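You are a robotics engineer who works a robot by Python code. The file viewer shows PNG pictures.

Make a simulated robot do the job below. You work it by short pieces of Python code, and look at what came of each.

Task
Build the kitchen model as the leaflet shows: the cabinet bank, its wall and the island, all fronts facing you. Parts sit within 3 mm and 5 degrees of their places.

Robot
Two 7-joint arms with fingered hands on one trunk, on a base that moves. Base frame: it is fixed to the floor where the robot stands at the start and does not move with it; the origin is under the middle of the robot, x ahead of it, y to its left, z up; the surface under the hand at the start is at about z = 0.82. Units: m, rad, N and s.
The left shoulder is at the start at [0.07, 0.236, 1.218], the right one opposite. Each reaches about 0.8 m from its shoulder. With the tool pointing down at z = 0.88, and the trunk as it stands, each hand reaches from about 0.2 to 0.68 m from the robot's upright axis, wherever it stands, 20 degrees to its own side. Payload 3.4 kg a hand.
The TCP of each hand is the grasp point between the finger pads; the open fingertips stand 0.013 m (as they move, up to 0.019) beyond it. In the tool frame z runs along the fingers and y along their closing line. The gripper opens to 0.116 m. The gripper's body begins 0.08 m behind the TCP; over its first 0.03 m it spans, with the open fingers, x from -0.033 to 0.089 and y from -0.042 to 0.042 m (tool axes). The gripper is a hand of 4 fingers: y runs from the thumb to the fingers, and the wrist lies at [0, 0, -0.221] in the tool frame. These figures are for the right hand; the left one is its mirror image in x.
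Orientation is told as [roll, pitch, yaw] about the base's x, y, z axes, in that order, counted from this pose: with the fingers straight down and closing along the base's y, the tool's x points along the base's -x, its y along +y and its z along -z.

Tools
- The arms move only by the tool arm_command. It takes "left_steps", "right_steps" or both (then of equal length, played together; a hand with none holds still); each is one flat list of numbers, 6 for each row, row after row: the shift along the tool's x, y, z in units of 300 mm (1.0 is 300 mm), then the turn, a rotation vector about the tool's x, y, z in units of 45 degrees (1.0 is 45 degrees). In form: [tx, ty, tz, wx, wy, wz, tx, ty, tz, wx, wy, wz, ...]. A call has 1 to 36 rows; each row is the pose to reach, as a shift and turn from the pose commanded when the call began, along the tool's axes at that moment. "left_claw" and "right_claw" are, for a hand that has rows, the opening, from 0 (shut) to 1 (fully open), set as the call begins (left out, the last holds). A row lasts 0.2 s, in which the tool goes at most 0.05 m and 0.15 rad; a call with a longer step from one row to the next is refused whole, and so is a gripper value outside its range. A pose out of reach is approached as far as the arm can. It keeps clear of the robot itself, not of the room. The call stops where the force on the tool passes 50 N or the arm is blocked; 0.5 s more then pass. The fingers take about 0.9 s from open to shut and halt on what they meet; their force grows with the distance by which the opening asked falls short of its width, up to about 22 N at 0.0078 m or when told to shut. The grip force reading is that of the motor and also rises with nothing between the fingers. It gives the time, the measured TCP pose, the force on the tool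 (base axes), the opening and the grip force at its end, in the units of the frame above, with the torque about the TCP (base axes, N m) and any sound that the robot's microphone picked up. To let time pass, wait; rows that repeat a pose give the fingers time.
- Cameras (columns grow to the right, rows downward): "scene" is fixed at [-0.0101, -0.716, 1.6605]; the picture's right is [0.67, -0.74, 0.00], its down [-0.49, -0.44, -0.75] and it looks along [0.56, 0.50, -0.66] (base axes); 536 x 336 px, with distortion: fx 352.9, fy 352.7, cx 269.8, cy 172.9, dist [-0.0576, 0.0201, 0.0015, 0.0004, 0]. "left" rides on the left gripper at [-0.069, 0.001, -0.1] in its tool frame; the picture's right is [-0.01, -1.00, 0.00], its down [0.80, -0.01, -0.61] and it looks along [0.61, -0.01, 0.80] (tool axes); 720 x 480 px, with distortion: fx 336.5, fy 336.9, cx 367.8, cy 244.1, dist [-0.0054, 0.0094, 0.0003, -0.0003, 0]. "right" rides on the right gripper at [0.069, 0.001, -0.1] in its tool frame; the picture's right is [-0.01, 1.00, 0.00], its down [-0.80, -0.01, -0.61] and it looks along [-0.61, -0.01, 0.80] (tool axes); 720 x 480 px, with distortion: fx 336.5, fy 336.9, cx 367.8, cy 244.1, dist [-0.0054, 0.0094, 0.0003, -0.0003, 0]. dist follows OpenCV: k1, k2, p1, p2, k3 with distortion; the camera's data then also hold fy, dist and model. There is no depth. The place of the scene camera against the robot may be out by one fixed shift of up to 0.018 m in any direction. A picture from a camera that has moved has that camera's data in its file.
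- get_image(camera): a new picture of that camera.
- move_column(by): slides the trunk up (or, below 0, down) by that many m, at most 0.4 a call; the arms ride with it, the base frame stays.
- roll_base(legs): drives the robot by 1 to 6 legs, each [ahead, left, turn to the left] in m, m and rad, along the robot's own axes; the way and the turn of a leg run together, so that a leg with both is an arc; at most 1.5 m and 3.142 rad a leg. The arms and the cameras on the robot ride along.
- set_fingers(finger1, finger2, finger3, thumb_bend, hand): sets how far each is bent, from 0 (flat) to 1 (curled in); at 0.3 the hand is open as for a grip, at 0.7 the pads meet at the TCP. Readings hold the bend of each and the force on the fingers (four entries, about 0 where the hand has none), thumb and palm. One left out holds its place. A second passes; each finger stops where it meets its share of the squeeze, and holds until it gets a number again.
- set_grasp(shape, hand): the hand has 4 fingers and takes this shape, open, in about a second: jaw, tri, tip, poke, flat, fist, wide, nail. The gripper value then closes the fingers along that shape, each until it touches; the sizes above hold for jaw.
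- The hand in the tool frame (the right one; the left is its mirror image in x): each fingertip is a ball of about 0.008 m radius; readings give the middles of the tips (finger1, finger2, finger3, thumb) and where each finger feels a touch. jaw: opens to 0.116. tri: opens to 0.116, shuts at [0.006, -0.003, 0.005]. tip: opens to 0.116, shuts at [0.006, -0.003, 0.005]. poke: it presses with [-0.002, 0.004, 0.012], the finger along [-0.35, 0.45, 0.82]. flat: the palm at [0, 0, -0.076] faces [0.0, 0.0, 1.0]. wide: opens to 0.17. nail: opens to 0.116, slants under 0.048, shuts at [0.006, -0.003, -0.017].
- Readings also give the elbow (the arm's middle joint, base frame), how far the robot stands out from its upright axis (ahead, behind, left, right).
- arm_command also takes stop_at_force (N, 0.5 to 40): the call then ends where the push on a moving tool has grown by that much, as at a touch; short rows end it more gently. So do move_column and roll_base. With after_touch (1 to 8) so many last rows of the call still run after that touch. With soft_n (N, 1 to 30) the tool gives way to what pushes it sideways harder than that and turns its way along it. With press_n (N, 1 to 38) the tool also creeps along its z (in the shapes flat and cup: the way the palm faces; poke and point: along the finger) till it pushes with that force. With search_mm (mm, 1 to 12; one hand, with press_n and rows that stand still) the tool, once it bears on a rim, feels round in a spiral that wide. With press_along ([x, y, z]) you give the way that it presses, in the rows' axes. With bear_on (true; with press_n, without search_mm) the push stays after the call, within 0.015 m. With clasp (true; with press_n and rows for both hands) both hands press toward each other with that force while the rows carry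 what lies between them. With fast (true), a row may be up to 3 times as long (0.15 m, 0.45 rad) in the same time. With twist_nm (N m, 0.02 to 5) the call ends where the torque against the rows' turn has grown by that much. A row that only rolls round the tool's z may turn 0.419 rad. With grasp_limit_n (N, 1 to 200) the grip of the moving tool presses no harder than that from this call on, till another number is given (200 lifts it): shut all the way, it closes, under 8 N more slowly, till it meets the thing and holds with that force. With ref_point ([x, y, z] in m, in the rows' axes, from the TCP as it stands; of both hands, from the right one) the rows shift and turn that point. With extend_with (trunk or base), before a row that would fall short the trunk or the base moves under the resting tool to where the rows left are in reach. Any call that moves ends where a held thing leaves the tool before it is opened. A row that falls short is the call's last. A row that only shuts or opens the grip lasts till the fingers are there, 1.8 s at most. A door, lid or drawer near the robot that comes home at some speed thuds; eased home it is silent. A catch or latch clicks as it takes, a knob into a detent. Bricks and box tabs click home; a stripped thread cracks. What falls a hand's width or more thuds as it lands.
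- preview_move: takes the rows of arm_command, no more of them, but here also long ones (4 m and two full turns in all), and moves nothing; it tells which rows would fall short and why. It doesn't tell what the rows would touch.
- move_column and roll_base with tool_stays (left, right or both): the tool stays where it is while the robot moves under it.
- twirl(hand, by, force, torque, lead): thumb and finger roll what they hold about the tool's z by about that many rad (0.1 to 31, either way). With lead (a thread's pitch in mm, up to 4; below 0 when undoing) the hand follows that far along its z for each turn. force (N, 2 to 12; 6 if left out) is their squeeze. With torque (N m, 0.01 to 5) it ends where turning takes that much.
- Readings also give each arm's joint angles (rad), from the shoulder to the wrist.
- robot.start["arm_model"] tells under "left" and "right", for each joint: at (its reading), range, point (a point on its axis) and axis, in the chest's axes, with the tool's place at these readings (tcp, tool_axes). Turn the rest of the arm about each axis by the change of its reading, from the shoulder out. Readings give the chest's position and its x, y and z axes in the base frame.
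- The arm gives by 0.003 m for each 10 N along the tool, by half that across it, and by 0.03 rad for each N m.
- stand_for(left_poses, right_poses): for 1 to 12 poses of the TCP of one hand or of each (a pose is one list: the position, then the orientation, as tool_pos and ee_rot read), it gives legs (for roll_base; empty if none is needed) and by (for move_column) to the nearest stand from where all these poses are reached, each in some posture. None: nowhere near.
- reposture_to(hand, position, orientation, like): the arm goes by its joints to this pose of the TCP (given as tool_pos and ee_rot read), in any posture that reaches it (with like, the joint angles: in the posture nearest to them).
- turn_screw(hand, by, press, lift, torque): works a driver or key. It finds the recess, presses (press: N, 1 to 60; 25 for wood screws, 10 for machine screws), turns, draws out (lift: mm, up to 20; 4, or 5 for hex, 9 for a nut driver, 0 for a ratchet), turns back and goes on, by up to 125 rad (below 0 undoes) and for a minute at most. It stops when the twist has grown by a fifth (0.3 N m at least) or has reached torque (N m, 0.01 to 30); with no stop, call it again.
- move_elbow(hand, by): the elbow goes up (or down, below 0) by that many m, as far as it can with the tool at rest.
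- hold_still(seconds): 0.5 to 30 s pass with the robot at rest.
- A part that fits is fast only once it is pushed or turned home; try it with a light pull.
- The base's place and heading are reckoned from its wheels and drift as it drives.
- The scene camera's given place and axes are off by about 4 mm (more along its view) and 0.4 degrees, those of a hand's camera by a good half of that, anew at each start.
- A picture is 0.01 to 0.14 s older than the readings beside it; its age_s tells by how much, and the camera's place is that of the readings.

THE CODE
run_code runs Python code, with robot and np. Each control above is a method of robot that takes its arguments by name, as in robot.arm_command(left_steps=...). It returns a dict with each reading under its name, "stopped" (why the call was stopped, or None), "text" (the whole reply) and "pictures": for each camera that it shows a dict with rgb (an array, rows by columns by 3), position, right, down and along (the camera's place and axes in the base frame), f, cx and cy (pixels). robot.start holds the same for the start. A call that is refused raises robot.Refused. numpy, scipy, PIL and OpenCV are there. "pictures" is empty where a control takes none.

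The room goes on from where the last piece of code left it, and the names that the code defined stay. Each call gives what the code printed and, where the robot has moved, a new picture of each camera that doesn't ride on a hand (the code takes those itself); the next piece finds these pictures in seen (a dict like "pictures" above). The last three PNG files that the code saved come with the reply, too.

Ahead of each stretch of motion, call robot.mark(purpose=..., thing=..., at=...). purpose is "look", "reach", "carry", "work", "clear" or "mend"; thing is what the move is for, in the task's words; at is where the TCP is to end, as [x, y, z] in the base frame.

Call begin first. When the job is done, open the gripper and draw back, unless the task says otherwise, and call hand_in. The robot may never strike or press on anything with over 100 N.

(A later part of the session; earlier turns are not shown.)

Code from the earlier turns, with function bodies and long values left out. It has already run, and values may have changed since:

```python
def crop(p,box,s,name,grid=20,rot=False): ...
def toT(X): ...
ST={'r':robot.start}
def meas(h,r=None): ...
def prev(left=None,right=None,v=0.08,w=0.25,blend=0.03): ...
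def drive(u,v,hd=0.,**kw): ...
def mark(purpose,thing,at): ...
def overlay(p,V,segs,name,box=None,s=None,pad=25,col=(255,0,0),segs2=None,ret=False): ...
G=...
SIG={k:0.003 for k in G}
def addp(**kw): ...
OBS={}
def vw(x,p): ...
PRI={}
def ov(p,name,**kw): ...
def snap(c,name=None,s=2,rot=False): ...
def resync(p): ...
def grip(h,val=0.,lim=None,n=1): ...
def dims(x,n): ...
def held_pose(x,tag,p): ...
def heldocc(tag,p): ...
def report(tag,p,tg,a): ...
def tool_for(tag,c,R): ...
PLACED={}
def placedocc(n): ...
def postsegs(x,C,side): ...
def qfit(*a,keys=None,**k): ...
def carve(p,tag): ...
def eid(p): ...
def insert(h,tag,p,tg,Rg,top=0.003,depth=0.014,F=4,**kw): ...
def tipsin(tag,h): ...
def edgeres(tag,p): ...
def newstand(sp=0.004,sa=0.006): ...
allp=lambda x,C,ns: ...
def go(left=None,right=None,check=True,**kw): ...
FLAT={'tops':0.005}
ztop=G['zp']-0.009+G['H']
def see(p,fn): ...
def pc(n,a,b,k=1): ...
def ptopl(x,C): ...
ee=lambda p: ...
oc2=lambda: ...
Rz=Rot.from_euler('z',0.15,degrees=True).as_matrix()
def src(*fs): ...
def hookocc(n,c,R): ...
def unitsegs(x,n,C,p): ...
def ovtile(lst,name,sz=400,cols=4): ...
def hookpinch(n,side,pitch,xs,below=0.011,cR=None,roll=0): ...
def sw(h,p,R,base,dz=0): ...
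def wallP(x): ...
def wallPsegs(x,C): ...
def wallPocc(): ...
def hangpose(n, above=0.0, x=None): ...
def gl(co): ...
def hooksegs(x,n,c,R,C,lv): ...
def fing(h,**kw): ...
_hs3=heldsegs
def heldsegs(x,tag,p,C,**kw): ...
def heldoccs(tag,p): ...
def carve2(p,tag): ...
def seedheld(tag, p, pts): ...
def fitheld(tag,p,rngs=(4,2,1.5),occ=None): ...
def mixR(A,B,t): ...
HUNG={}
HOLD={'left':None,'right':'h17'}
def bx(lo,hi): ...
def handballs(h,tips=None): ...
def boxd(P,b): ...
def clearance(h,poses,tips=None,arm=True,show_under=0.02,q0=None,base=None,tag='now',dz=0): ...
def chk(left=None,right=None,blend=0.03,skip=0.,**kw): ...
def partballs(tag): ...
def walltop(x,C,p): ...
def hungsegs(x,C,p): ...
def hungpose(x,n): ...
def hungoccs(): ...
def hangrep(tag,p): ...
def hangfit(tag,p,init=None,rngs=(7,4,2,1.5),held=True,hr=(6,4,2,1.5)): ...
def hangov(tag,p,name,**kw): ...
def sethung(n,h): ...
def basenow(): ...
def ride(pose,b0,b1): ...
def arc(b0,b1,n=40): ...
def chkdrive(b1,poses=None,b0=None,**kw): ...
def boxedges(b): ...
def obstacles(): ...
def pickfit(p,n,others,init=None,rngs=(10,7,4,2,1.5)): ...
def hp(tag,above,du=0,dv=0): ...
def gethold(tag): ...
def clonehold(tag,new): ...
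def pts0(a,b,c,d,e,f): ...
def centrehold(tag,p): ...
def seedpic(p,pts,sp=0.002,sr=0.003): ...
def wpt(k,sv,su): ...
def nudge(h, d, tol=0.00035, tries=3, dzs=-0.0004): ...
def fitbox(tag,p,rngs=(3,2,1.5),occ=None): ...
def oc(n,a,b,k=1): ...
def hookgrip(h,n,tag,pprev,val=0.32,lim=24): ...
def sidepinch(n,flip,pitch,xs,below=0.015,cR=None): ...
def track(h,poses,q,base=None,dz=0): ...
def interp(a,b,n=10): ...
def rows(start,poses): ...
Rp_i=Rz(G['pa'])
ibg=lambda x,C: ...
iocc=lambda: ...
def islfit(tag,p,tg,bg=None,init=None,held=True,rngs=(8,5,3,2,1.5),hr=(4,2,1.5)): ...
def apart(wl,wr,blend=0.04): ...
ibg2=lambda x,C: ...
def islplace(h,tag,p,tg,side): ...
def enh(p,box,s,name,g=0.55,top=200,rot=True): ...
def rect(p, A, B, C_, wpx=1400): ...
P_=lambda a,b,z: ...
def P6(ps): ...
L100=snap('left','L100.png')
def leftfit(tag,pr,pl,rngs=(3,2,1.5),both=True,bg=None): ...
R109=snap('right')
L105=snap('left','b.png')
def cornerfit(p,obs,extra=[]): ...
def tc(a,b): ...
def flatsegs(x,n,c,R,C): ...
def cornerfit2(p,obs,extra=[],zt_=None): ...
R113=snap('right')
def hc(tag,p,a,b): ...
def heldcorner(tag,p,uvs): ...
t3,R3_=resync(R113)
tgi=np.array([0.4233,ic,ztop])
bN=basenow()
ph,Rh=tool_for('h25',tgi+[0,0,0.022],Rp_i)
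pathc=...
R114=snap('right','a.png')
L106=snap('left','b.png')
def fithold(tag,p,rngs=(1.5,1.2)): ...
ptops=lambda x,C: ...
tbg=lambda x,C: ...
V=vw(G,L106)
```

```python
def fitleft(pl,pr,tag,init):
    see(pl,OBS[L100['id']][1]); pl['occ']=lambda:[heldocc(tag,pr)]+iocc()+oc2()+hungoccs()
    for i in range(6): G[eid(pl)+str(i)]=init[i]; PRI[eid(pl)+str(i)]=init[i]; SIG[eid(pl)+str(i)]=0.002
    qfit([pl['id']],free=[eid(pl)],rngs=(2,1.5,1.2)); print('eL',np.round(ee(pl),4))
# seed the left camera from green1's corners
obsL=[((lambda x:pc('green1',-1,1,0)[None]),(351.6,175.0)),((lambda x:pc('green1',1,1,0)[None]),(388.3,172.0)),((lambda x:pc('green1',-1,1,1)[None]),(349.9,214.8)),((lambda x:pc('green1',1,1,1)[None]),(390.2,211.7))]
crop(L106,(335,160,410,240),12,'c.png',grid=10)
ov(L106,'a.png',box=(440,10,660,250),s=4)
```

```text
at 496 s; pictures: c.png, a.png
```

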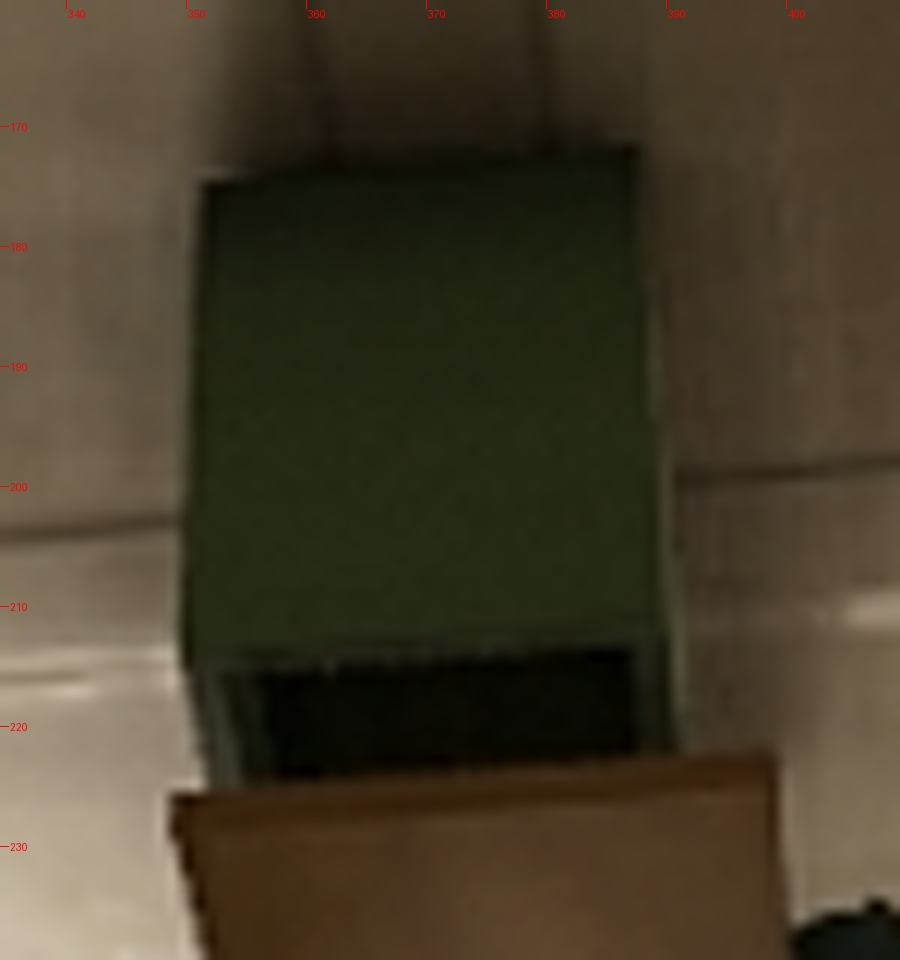

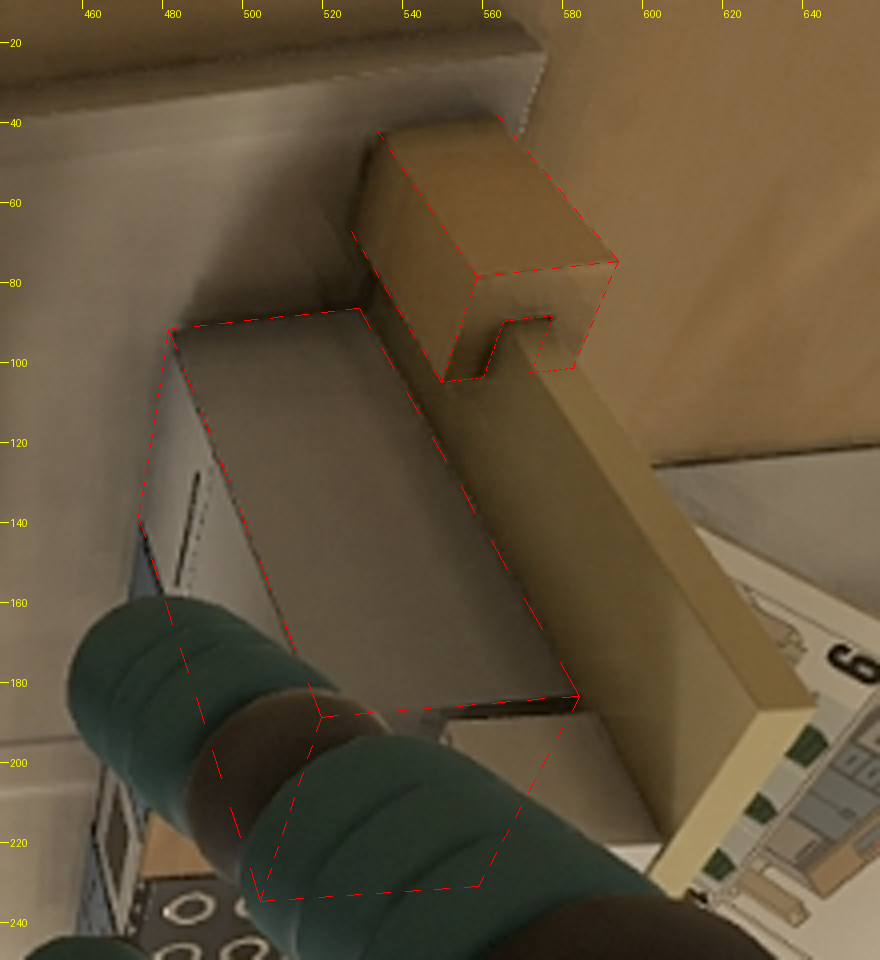

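```python
def slabfit(tag,pr,pl,rngs=(3,2,1.5,1.2)):
    bgL=OBS[pl['id']][1]; oc_=pl['occ']
    def segs(x,C):
        c_,R_=held_pose(x,tag,pr); d,w,h=dims(x,'topi'); P_=lambda a,b,z:c_+R_@np.array([a,b,z]); t=FLAT['topi']
        return [(P_(-d/2,w/2,h-t),P_(d/2,w/2,h-t)),(P_(-d/2,w/2,h),P_(d/2,w/2,h)),(P_(-d/2,-w/2,h),P_(d/2,-w/2,h)),(P_(-d/2,w/2,h),P_(-d/2,-w/2,h)),(P_(d/2,w/2,h),P_(d/2,-w/2,h))]
    OBS[pl['id']]=(pl,segs); pl['occ']=lambda:[]
    qfit([pl['id']],free=[eid(pr)],rngs=rngs); print('left only e',np.round(ee(pr),4)); report(tag,pr,tgi,G['pa'])
    e1=ee(pr)
    qfit([pr['id']],free=[eid(pr)],rngs=(3,2,1.5)); print('right only e',np.round(ee(pr),4)); report(tag,pr,tgi,G['pa'])
    qfit([pl['id'],pr['id']],free=[eid(pr)],rngs=(2,1.5,1.2)); print('both e',np.round(ee(pr),4)); report(tag,pr,tgi,G['pa'])
    V=vw(G,pl); overlay(pl,V,bgL(G,V['position']),'b.png',segs2=segs(G,V['position']),box=(320,160,440,310),s=7)
    OBS[pl['id']]=(pl,bgL); pl['occ']=oc_
    hangov(tag,pr,'a.png',box=(200,0,720,420),s=2)
tbg=lambda x,C:allp(x,C,['green1','oven','drawR'])
OBS[R114['id']]=(R114,tbg)
slabfit('h25',R114,L106)
```

```text
n 97 med px 0.16
left only e [ 0.0017 -0.0027 -0.0019  0.0005 -0.0004  0.0003]
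part bottom [0.43   0.143  0.9318] minus target [ 6.7  5.6 21.1] rot [ 0.44 -0.03 -0.02]
n 138 med px 0.14
right only e [ 0.0013 -0.0028  0.0005 -0.0019 -0.002  -0.0023]
part bottom [0.4298 0.1419 0.9296] minus target [ 6.5  4.5 18.9] rot [ 0.58 -0.19 -0.08]
n 229 med px 0.23
both e [ 0.0008 -0.0021  0.0004 -0.0033 -0.0037  0.0006]
part bottom [0.4297 0.1415 0.9299] minus target [ 6.4  4.1 19.2] rot [ 0.65 -0.17  0.11]
at 496 s; pictures: b.png, a.png
```

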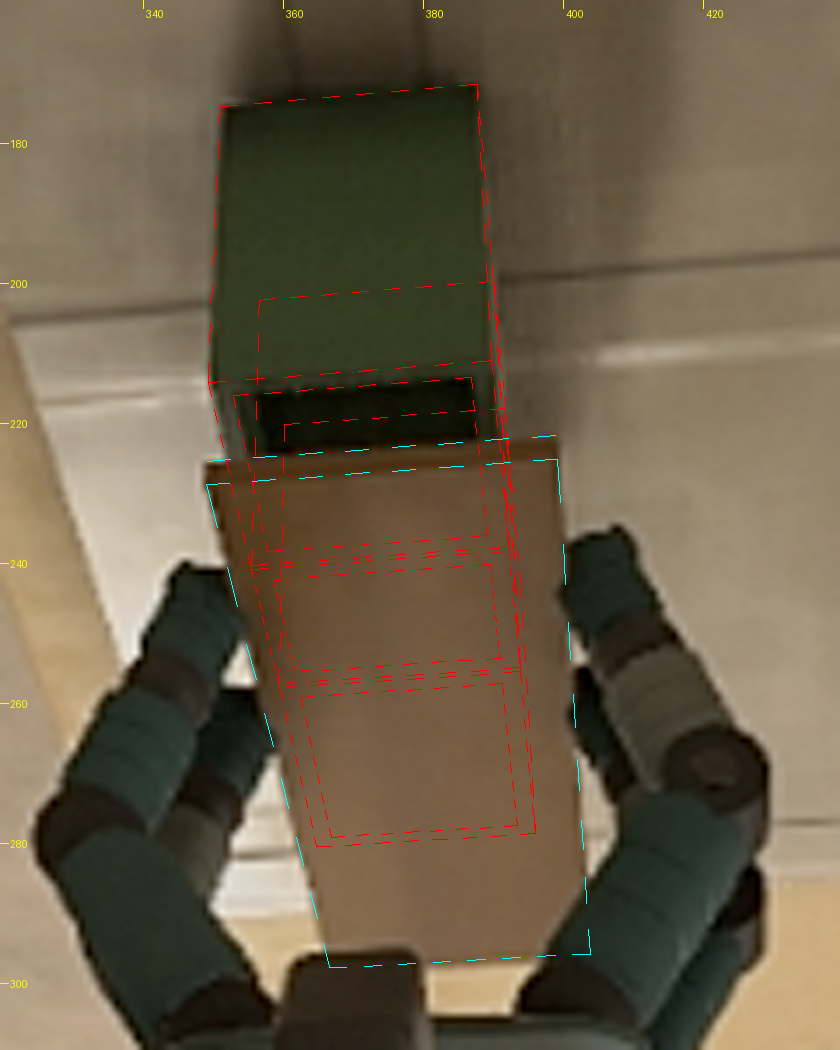

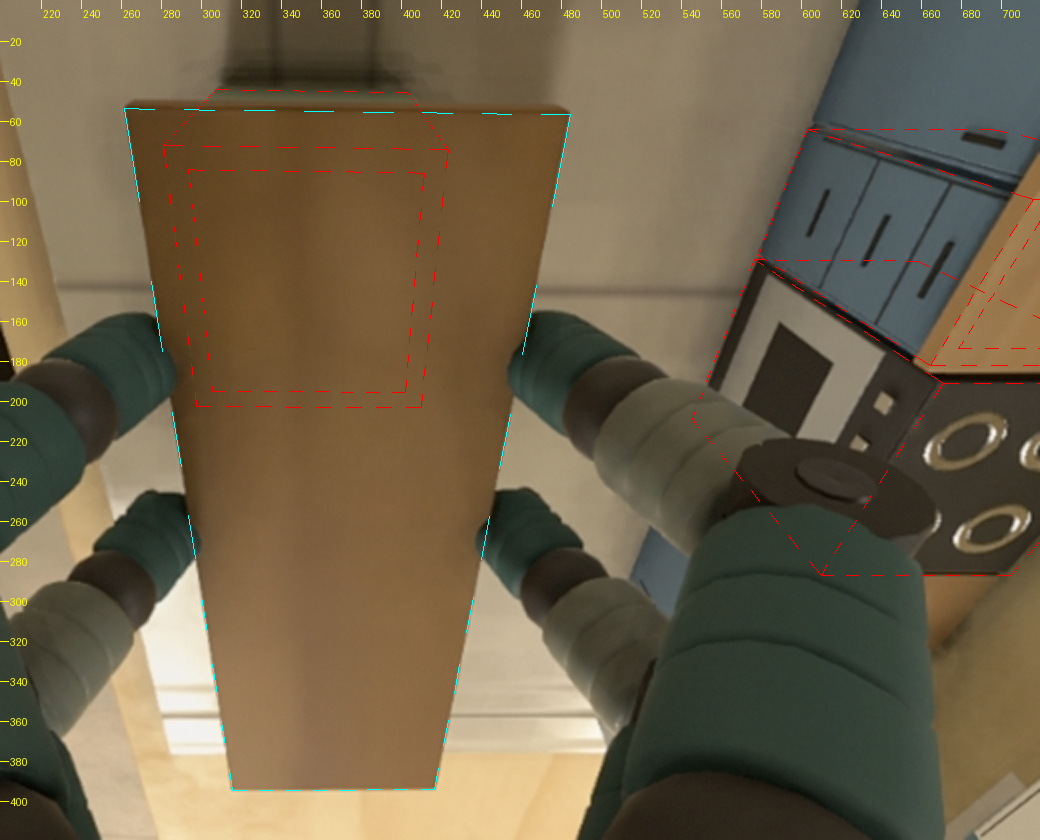

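```python
resync(R114)
go(right=[tool_for('h25',tgi+[0.001,0.0005,0.011],Rp_i),tool_for('h25',tgi+[0,0,0.004],Rp_i)],v=0.005,blend=0.004,hold=1,stop_at_force=3)
R115=snap('right'); L107=snap('left')
def measT(pr,pl,pr0,pl0,refit=True):
    see(pr,lambda x,C:[]); carve(pr,'h25')
    for i in range(6): G[eid(pr)+str(i)]=ee(pr0)[i]; SIG[eid(pr)+str(i)]=0.003
    if refit: fithold('h25',pr)
    OBS[pr['id']]=(pr,tbg); pr['occ']=lambda:[heldocc('h25',pr)]+iocc()+oc2()+hungoccs()
    fitleft(pl,pr,'h25',ee(pl0)); slabfit('h25',pr,pl)
measT(R115,L107,R114,L106)
```

```text
tool by camera [0.4273 0.1702 0.9426] [  0.45  -0.25 -88.96]
NOTE ["right joints allow a turn about the tool's z of: [0.873, -5.061]", 'stops so far: 1, the hardest at 56 N']
right T [0.4214 0.1637 0.9296] rpy [ -0.1  -1.  -89. ] F [-0.6  0.8  0. ] Tq [-0.   -0.02 -0.02] open 0.0517 gf 12.0 q [1.405, -0.168, -1.709, 1.766, 1.395, -1.51, 2.14] stop None
pic 244 right
pic 245 left
n 108 med px 0.1 h25_p0=-0.0287(0.1) h25_r0=0.0156(1.4) h25_p1=0.0017(0.0) h25_r1=0.0021(4.9) h25_p2=0.0128(0.1) h25_r2=-0.0142(1.0)
edge res [0.1, -2.2, -0.1, -0.0]
n 221 med px 0.25
eL [-0.0018  0.     -0.0008 -0.0002 -0.0024  0.004 ]
n 93 med px 0.21
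left only e [-0.0003 -0.0018 -0.0027  0.0012 -0.0006  0.0013]
part bottom [0.4223 0.1374 0.9187] minus target [-1. -0.  8.] rot [-0.08  0.24  0.1 ]
n 150 med px 0.14
right only e [ 0.0005 -0.0006 -0.0022 -0.0014  0.0018  0.0082]
part bottom [0.4228 0.1364 0.9188] minus target [-0.5 -1.   8.1] rot [0.07 0.6  0.33]
n 232 med px 0.18
both e [-0.0008 -0.0017 -0.0023  0.0036 -0.0025  0.0049]
part bottom [0.4221 0.1368 0.9187] minus target [-1.2 -0.7  8. ] rot [-0.22  0.28  0.33]
at 497 s; pictures: scene, b.png, a.png
```

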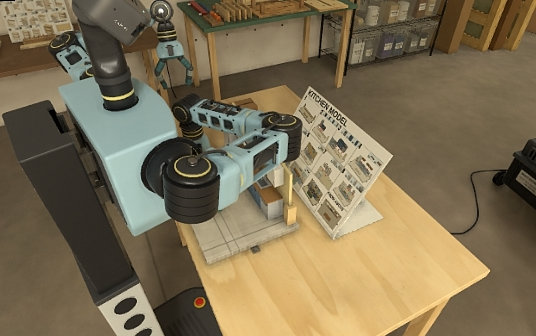

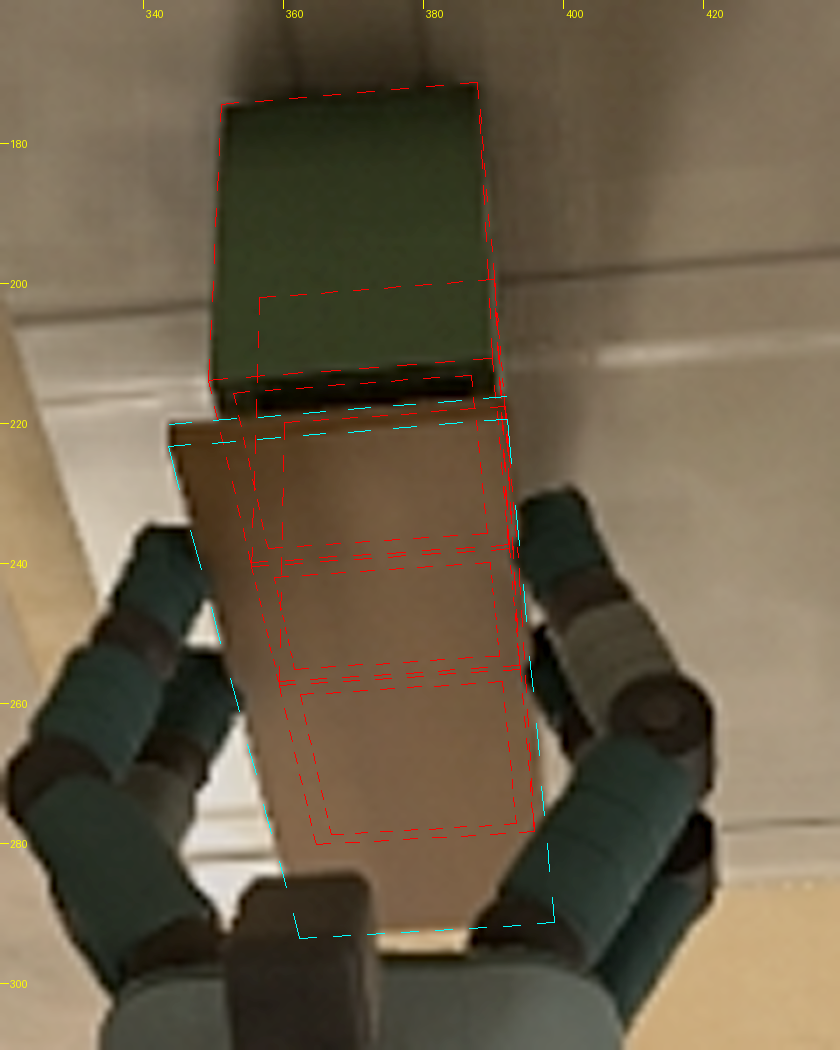

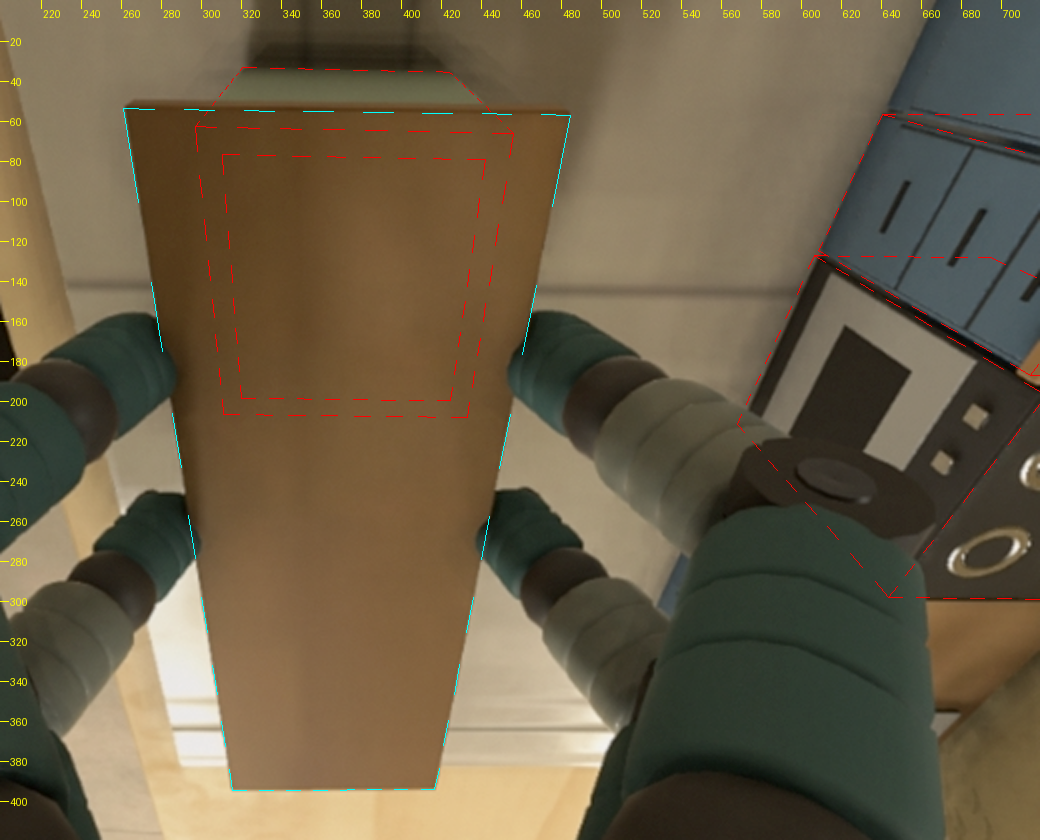

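```python
insert('right','h25',R115,tgi,Rp_i,top=0.003,depth=0.011,F=4)
R116=snap('right'); L108=snap('left'); measT(R116,L108,R115,L107); tipsin('h25','right')
```

```text
tool by camera [0.4198 0.1657 0.9309] [ -0.    -1.15 -88.75]
STOPPED stopped in row 8 (right hand): the force on the tool changed by as much as was asked; the commanded pose now lies on the row's line, as far along as the tool got
NOTE ["right joints allow a turn about the tool's z of: [0.873, -5.061]", 'stops so far: 1, the hardest at 56 N', "stopped in row 8 (right hand): the force on the tool changed by as much as was asked; the commanded pose now lies on the row's line, as far along as the tool got"]
right T [0.4227 0.1645 0.9164] rpy [  0.   -0.9 -89.6] F [-0.6  0.1 -0.7] Tq [ 0.04  0.   -0.04] open 0.0517 gf 11.9 q [1.381, -0.168, -1.735, 1.747, 1.37, -1.489, 2.136] stop stopped in row 8 (right hand): the force on the tool changed by as much as was asked; the commanded pose now lies on the row's line, as far along as the tool got
part bottom by reading minus target [ 1.4 -1.8 -6.6]
pic 246 right
pic 247 left
n 114 med px 0.12 h25_p0=-0.0286(0.1) h25_r0=0.0237(1.4) h25_p1=0.0017(0.0) h25_r1=-0.0021(5.0) h25_p2=0.0127(0.1) h25_r2=-0.0124(1.0)
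edge res [0.1, -1.1, -0.1, -0.0]
n 267 med px 0.29
eL [-0.0021  0.0003 -0.0006 -0.001  -0.0033  0.0046]
n 96 med px 0.18
left only e [ 0.0001 -0.002  -0.0011  0.0005 -0.0007  0.0013]
part bottom [0.4241 0.138  0.9047] minus target [ 0.8  0.6 -6. ] rot [ 0.39  0.04 -0.47]
n 135 med px 0.25
right only e [ 0.0012 -0.0016 -0.0008  0.0025  0.0023  0.0105]
part bottom [0.4247 0.1373 0.9049] minus target [ 1.4 -0.1 -5.8] rot [ 0.27  0.5  -0.17]
n 238 med px 0.23
both e [ 0.0005 -0.002  -0.0003  0.0028 -0.0011  0.0082]
part bottom [0.4246 0.1373 0.9043] minus target [ 1.3 -0.1 -6.5] rot [ 0.25  0.26 -0.15]
tips in part [[32.6, 48.6, 6.2], [33.0, 10.8, 7.2], [-36.6, 8.9, 6.8], [-35.8, 47.0, 7.4]]
at 499 s; pictures: scene, b.png, a.png
```

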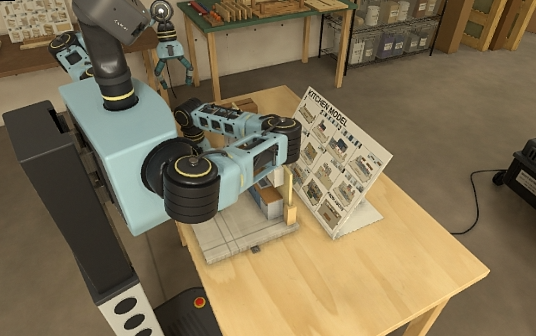

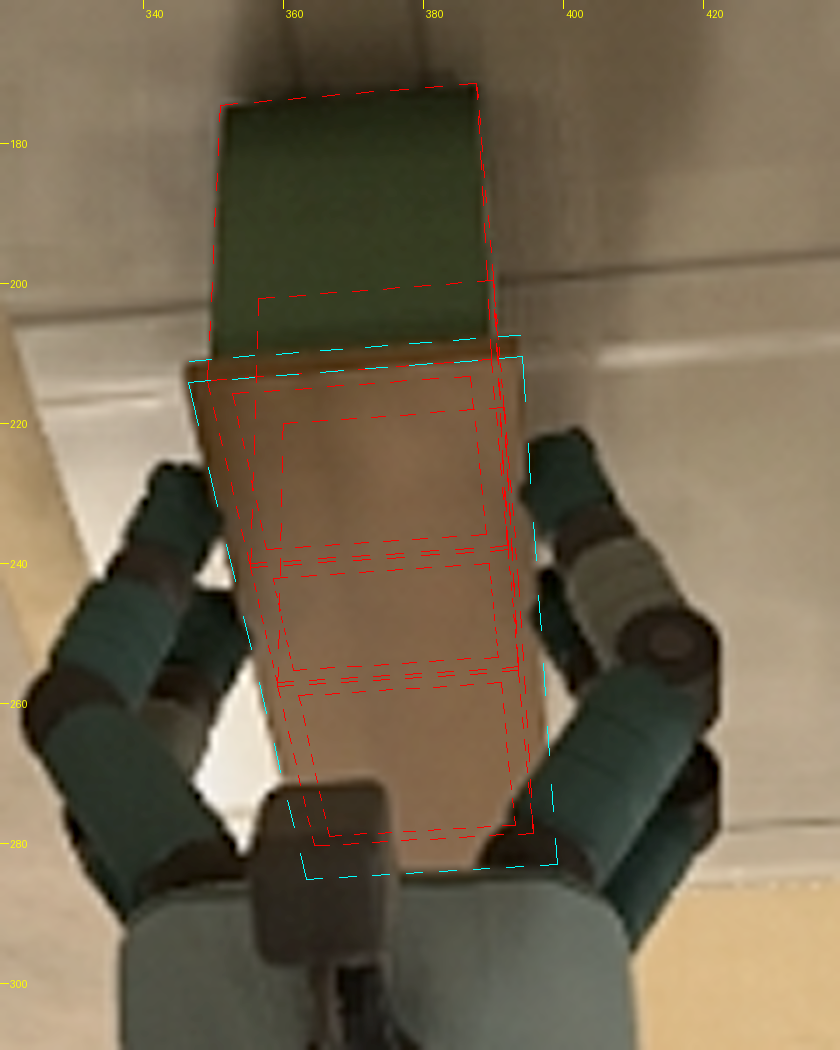

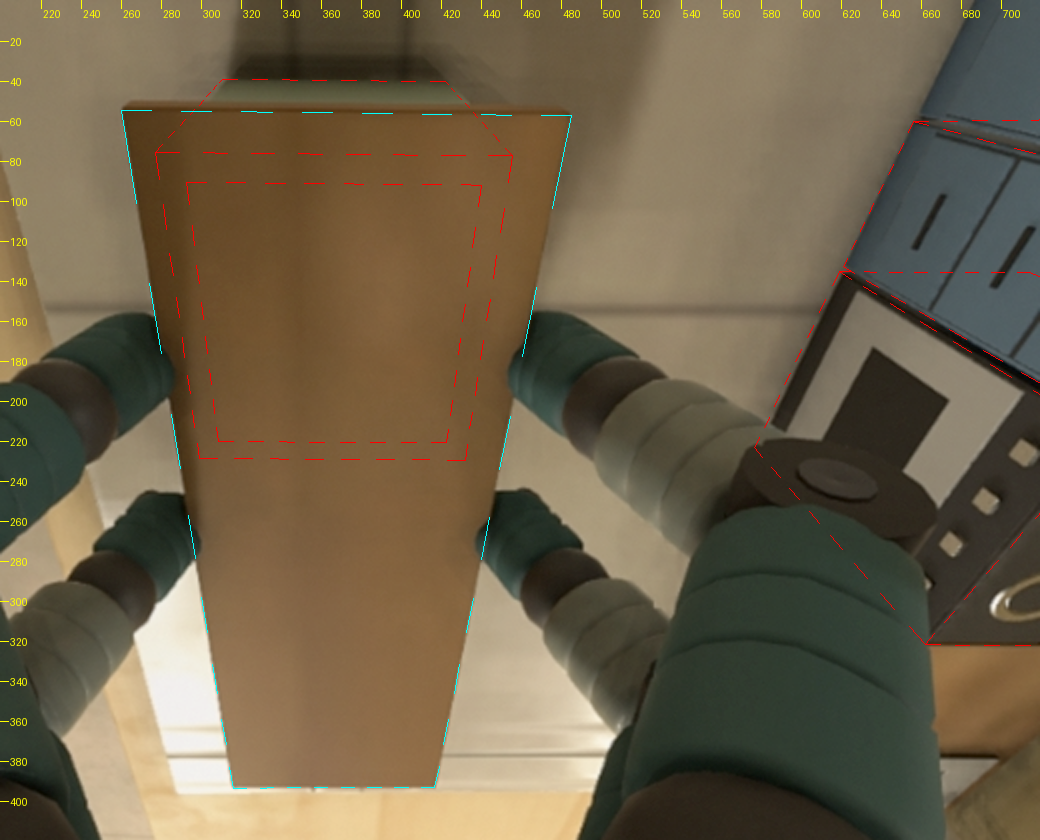

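```python
t4,R4_=resync(R116); HOLD['right']=None
up=[(t4+[0,0,0.04],R4_),(t4+[0,0.01,0.125],R4_)]
print(sw('right',*up[-1],bN)); print(prev(right=up)['text'][:100])
mark('clear','island worktop',up[-1][0])
grip('right',0.68)
go(right=up,v=0.03,blend=0.02,hold=1)
R117=snap('right','a.png'); L109=snap('left','b.png')
```

```text
tool by camera [0.4226 0.1661 0.9164] [ -0.22  -1.15 -89.32]
0.422
3 rows: every row is in reach
right fingertips at the last pose, as now bent (base frame): [[0.5, 0.014, 1.036], [0.487, -0.021, 1.037], [0.422, 0.003, 1.036], [0.437, 0.038, 1.037]]
every row is in reach
right fingertips at the last pose, as now bent (base frame): [[0.5, 0.014, 1.0
right T [0.4232 0.165  0.9145] rpy [  0.   -0.9 -89.6] F [-1.   0.5 -0.1] Tq [-0.02  0.02  0.03] open 0.0785 gf 0.1 q [1.381, -0.166, -1.737, 1.749, 1.37, -1.489, 2.136] stop None
tips [[0.0184, 0.048, 0.005], [-0.0188, 0.048, 0.0048], [-0.0192, -0.0473, 0.0054], [0.0185, -0.0478, 0.0044]] ff [0.0, 0.0, 0.0, 0.0, 0.0, 0.0]
NOTE ["right joints allow a turn about the tool's z of: [0.873, -5.061]", 'stops so far: 1, the hardest at 56 N']
right T [0.4228 0.175  1.0434] rpy [  0.4  -1.1 -89.6] F [ 0.6  0.3 -1. ] Tq [ 0.01 -0.01  0.01] open 0.0786 gf 0.0 q [1.541, -0.215, -1.443, 1.735, 1.567, -1.724, 2.147] stop None
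pic 248 right
pic 249 left
at 502 s; pictures: scene, a.png, b.png
```

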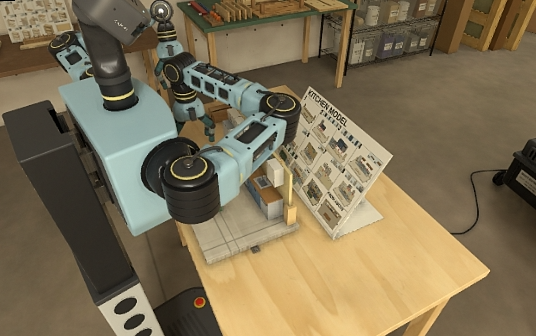

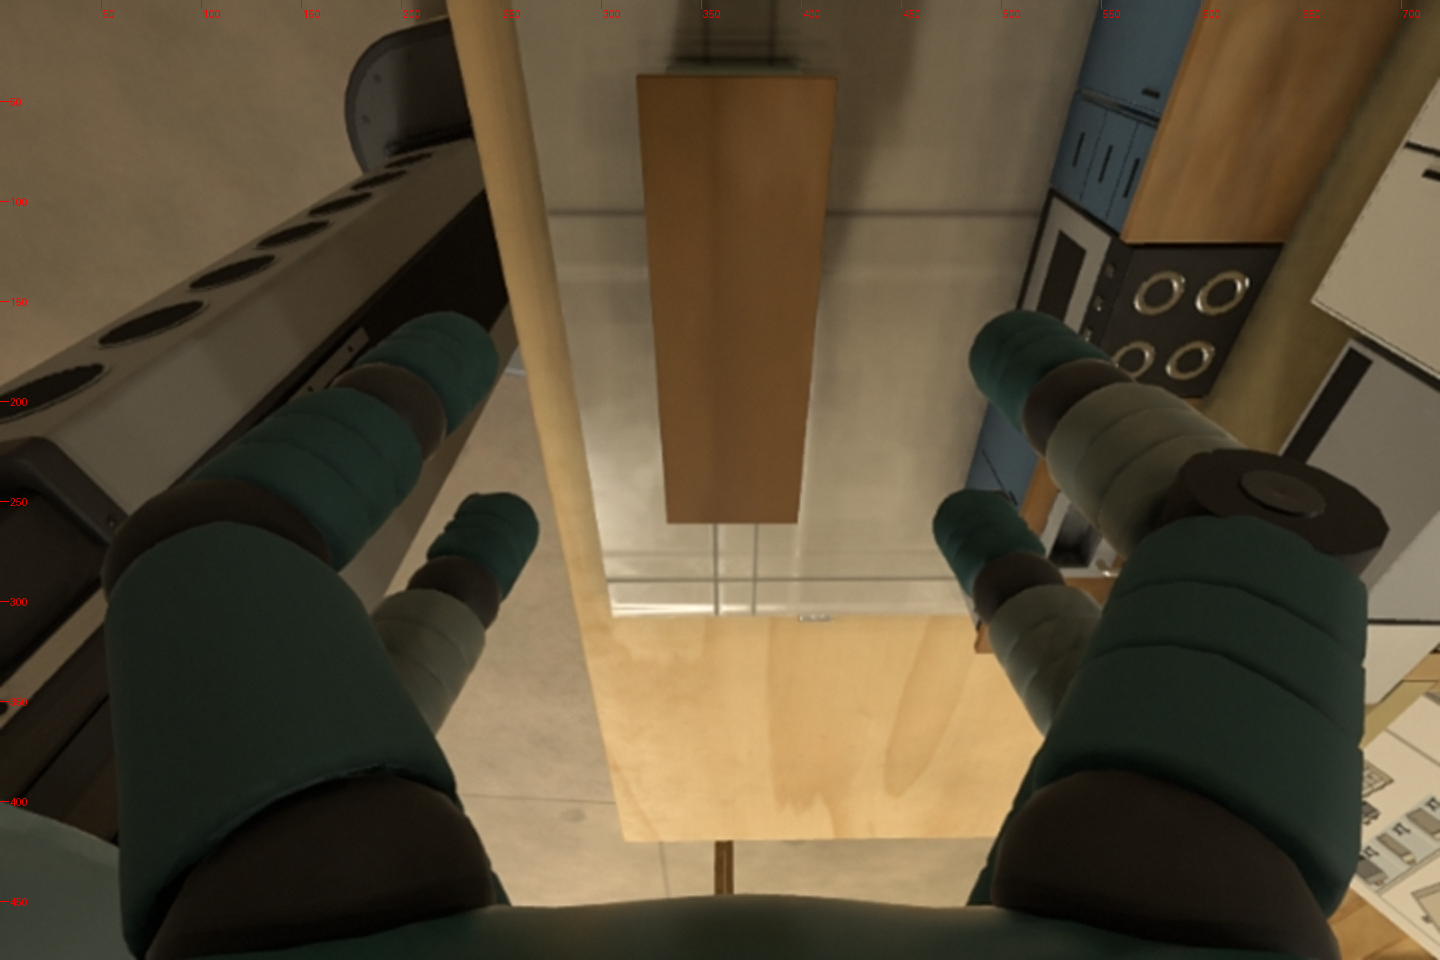

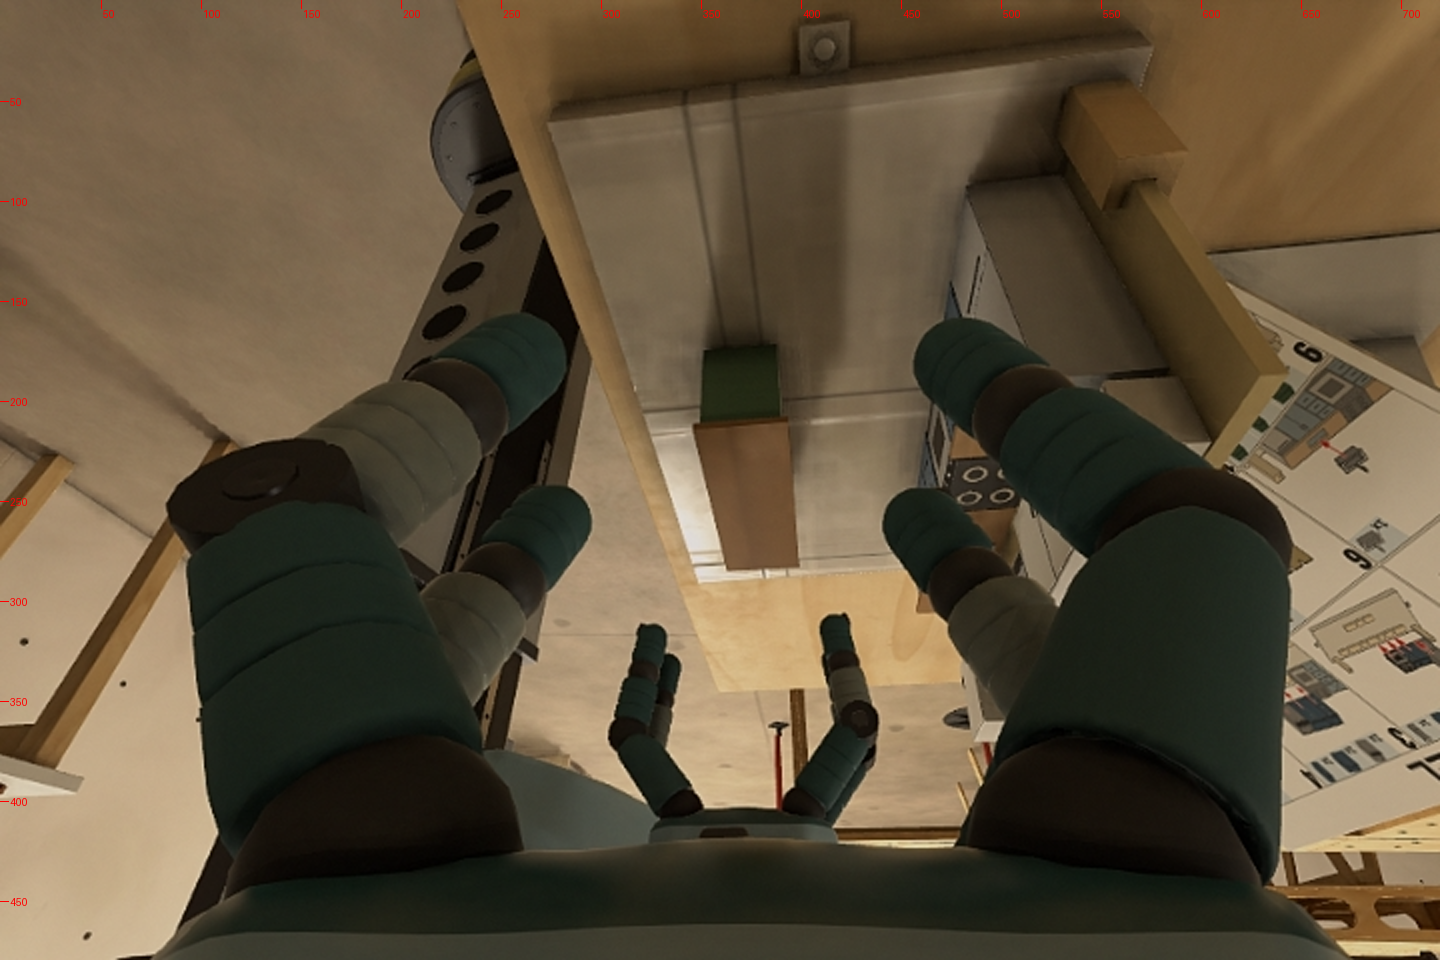

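```python
b0=basenow(); a_=np.radians(b0[2]); B2=(b0[0]-0.2*np.cos(a_),b0[1]-0.2*np.sin(a_),b0[2])
chkdrive(B2)
mark('clear','kitchen model',ride(meas('right'),b0,B2)[0])
drive(*B2); newstand(0.006,0.01)
R118=snap('right','a.png',rot=False); L110=snap('left','b.png')
```

```text
left clearance mm {}
right clearance mm {}
base (array([ 0.0109, -0.0487]), 0.20125438951167426) None
pic 250 right
pic 251 left
at 504 s; pictures: scene, a.png, b.png
```

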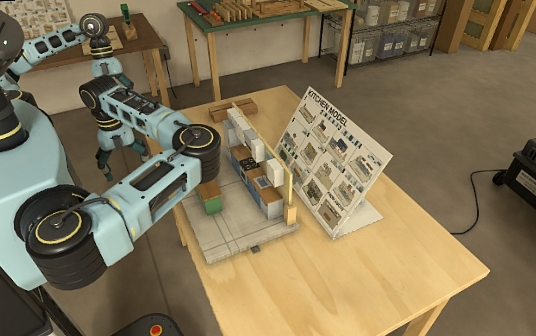

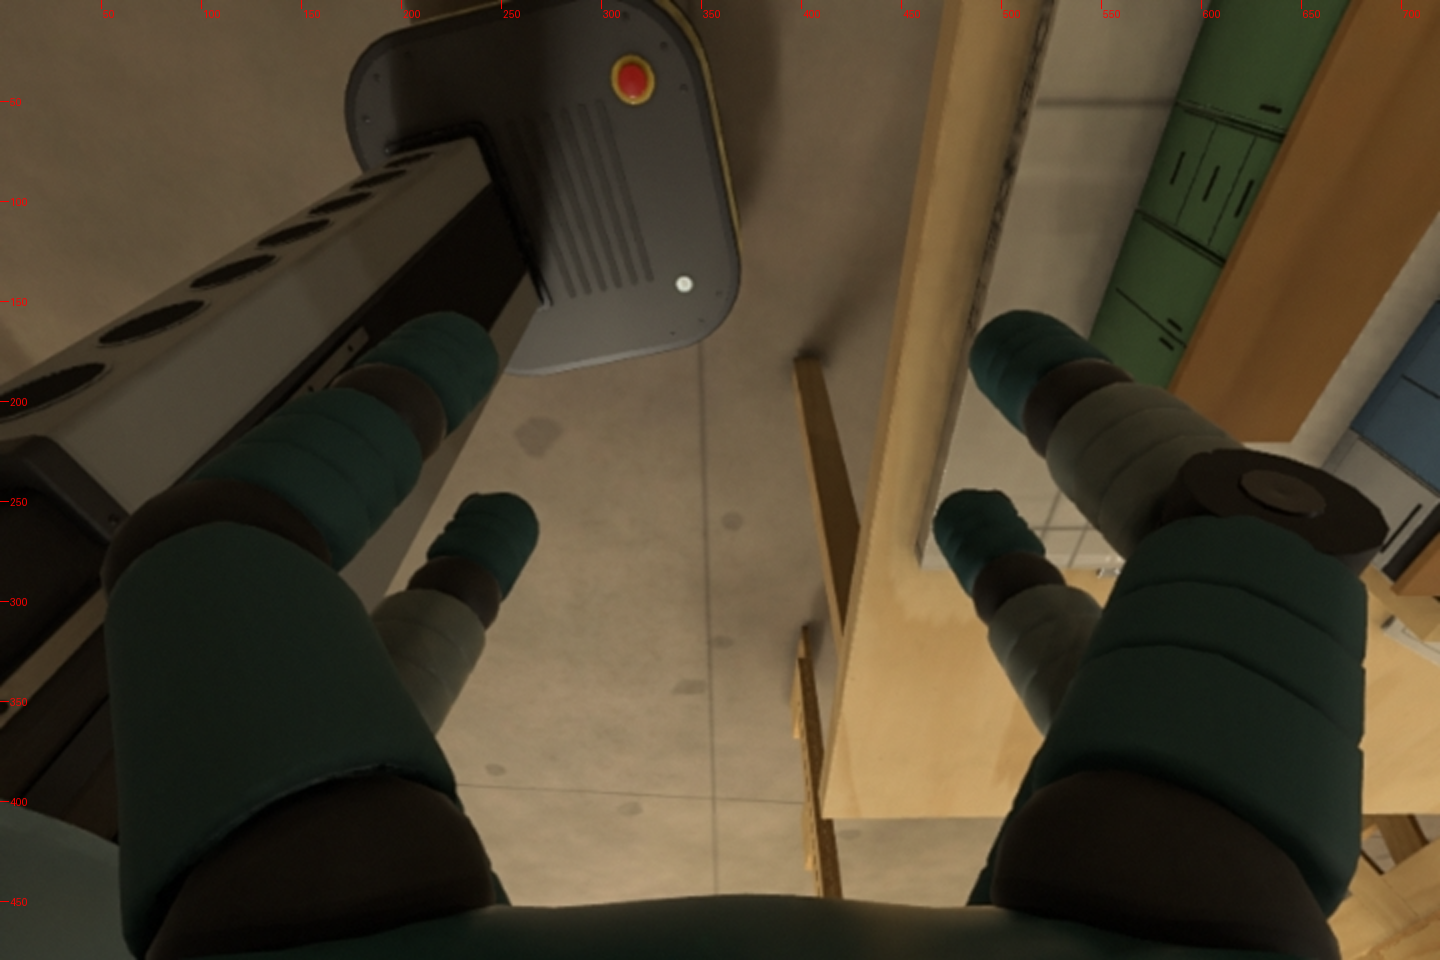

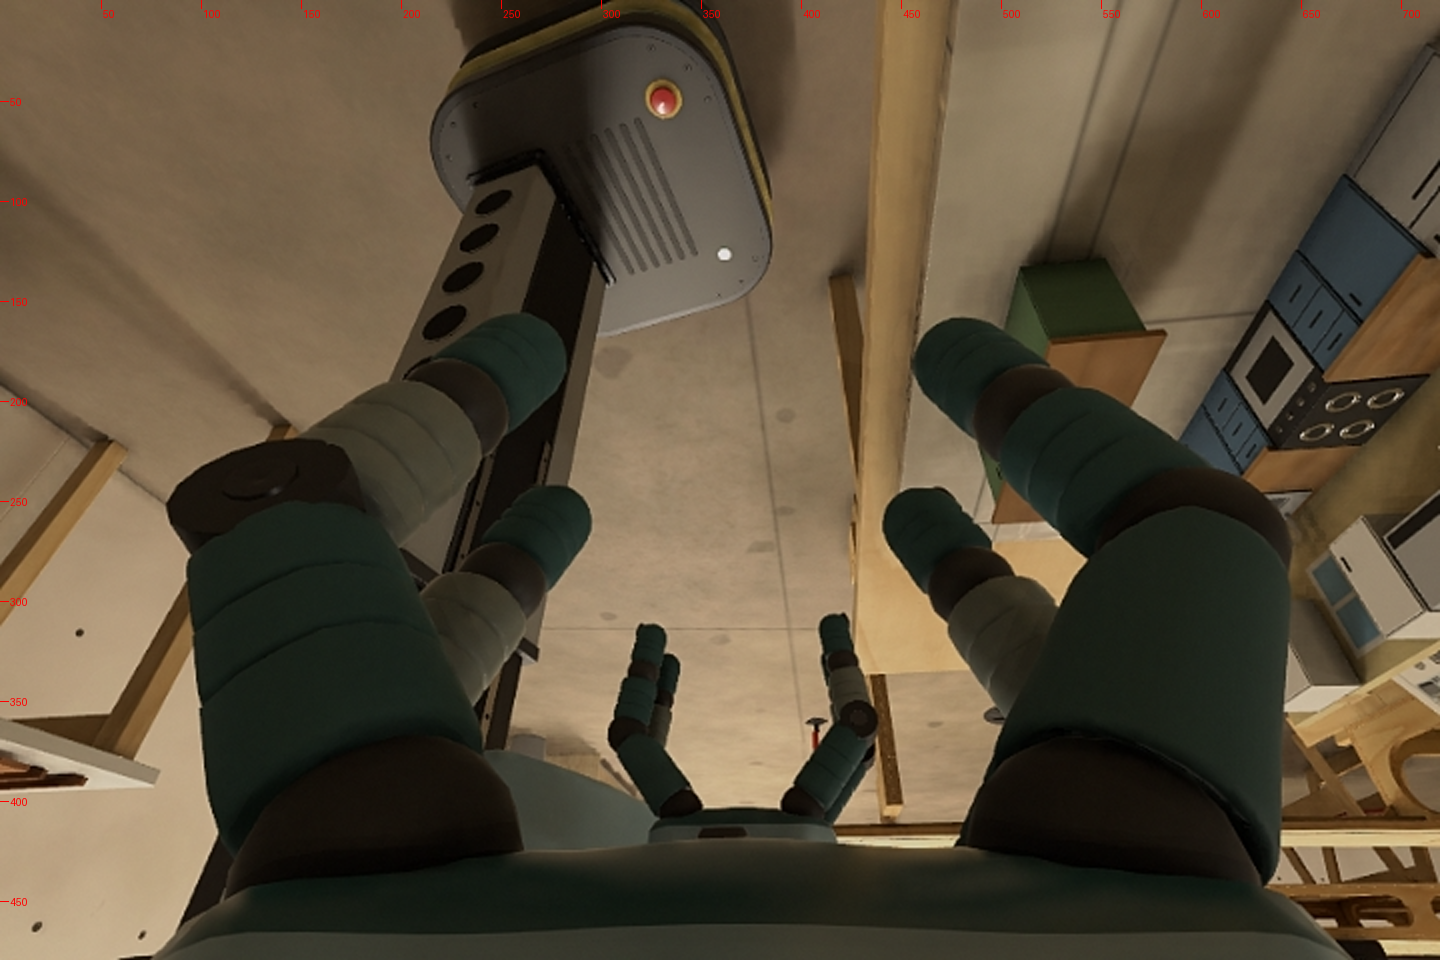

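```python
addp(topiP_u=(tgi[0],0.003),topiP_v=(tgi[1],0.003),topiP_z=(ztop-0.0066,0.003),topiP_a=(G['pa'],0.02))
for k in ('u','v','z','a'): PRI['topiP_'+k]=G['topiP_'+k]
pti=lambda x,C: flatsegs(x,'topi',np.array([x['topiP_u'],x['topiP_v'],x['topiP_z']]),Rz(x['topiP_a']),C)
tocc=lambda:(np.array([G['topiP_u'],G['topiP_v'],G['topiP_z']+0.0091]),Rz(G['topiP_a']),np.array([G['topi_d'],G['topi_w'],0.005])/2)
print(placedocc('green1'))
bgL=OBS[L100['id']][1]
see(L109,lambda x,C:bgL(x,C)+pti(x,C)); L109['occ']=lambda:[tocc()]+iocc()+oc2()+hungoccs()
see(R117,lambda x,C:allp(x,C,['green1','oven','drawR'])+pti(x,C)); R117['occ']=L109['occ']
for i in range(6): G[eid(L109)+str(i)]=ee(L108)[i]; G[eid(R117)+str(i)]=ee(R116)[i]*0.7; SIG[eid(L109)+str(i)]=0.002; SIG[eid(R117)+str(i)]=0.003
qfit([L109['id'],R117['id']],free=[eid(L109),eid(R117),'topiP_'],rngs=(4,3,2,1.5),keys=['topiP'])
print('worktop minus target mm',((np.array([G['topiP_u'],G['topiP_v'],G['topiP_z']])-tgi-[0,0,-0.0066])*1000).round(1),'deg',np.degrees(G['topiP_a']-G['pa']).round(2))
ov(R117,'a.png',box=(280,0,720,300),s=3)
allbg=lambda x,C:allp(x,C,list(PLACED))+pti(x,C)+ptopl(x,C)[:4]+ptops(x,C)
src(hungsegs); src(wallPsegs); print(HUNG)
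```

```text
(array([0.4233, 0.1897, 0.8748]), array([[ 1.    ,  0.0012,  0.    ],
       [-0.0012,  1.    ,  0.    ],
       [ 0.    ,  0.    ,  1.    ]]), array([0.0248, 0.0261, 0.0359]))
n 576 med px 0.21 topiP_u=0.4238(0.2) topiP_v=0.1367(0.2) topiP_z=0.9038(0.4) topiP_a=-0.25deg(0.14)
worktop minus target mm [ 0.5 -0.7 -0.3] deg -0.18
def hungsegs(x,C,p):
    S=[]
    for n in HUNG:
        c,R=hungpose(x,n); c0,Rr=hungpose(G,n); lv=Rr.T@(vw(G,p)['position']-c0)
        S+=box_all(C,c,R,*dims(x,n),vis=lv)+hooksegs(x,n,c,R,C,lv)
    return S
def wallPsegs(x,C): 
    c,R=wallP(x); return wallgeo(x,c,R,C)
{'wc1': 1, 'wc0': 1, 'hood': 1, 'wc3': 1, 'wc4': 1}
at 504 s; pictures: a.png
```

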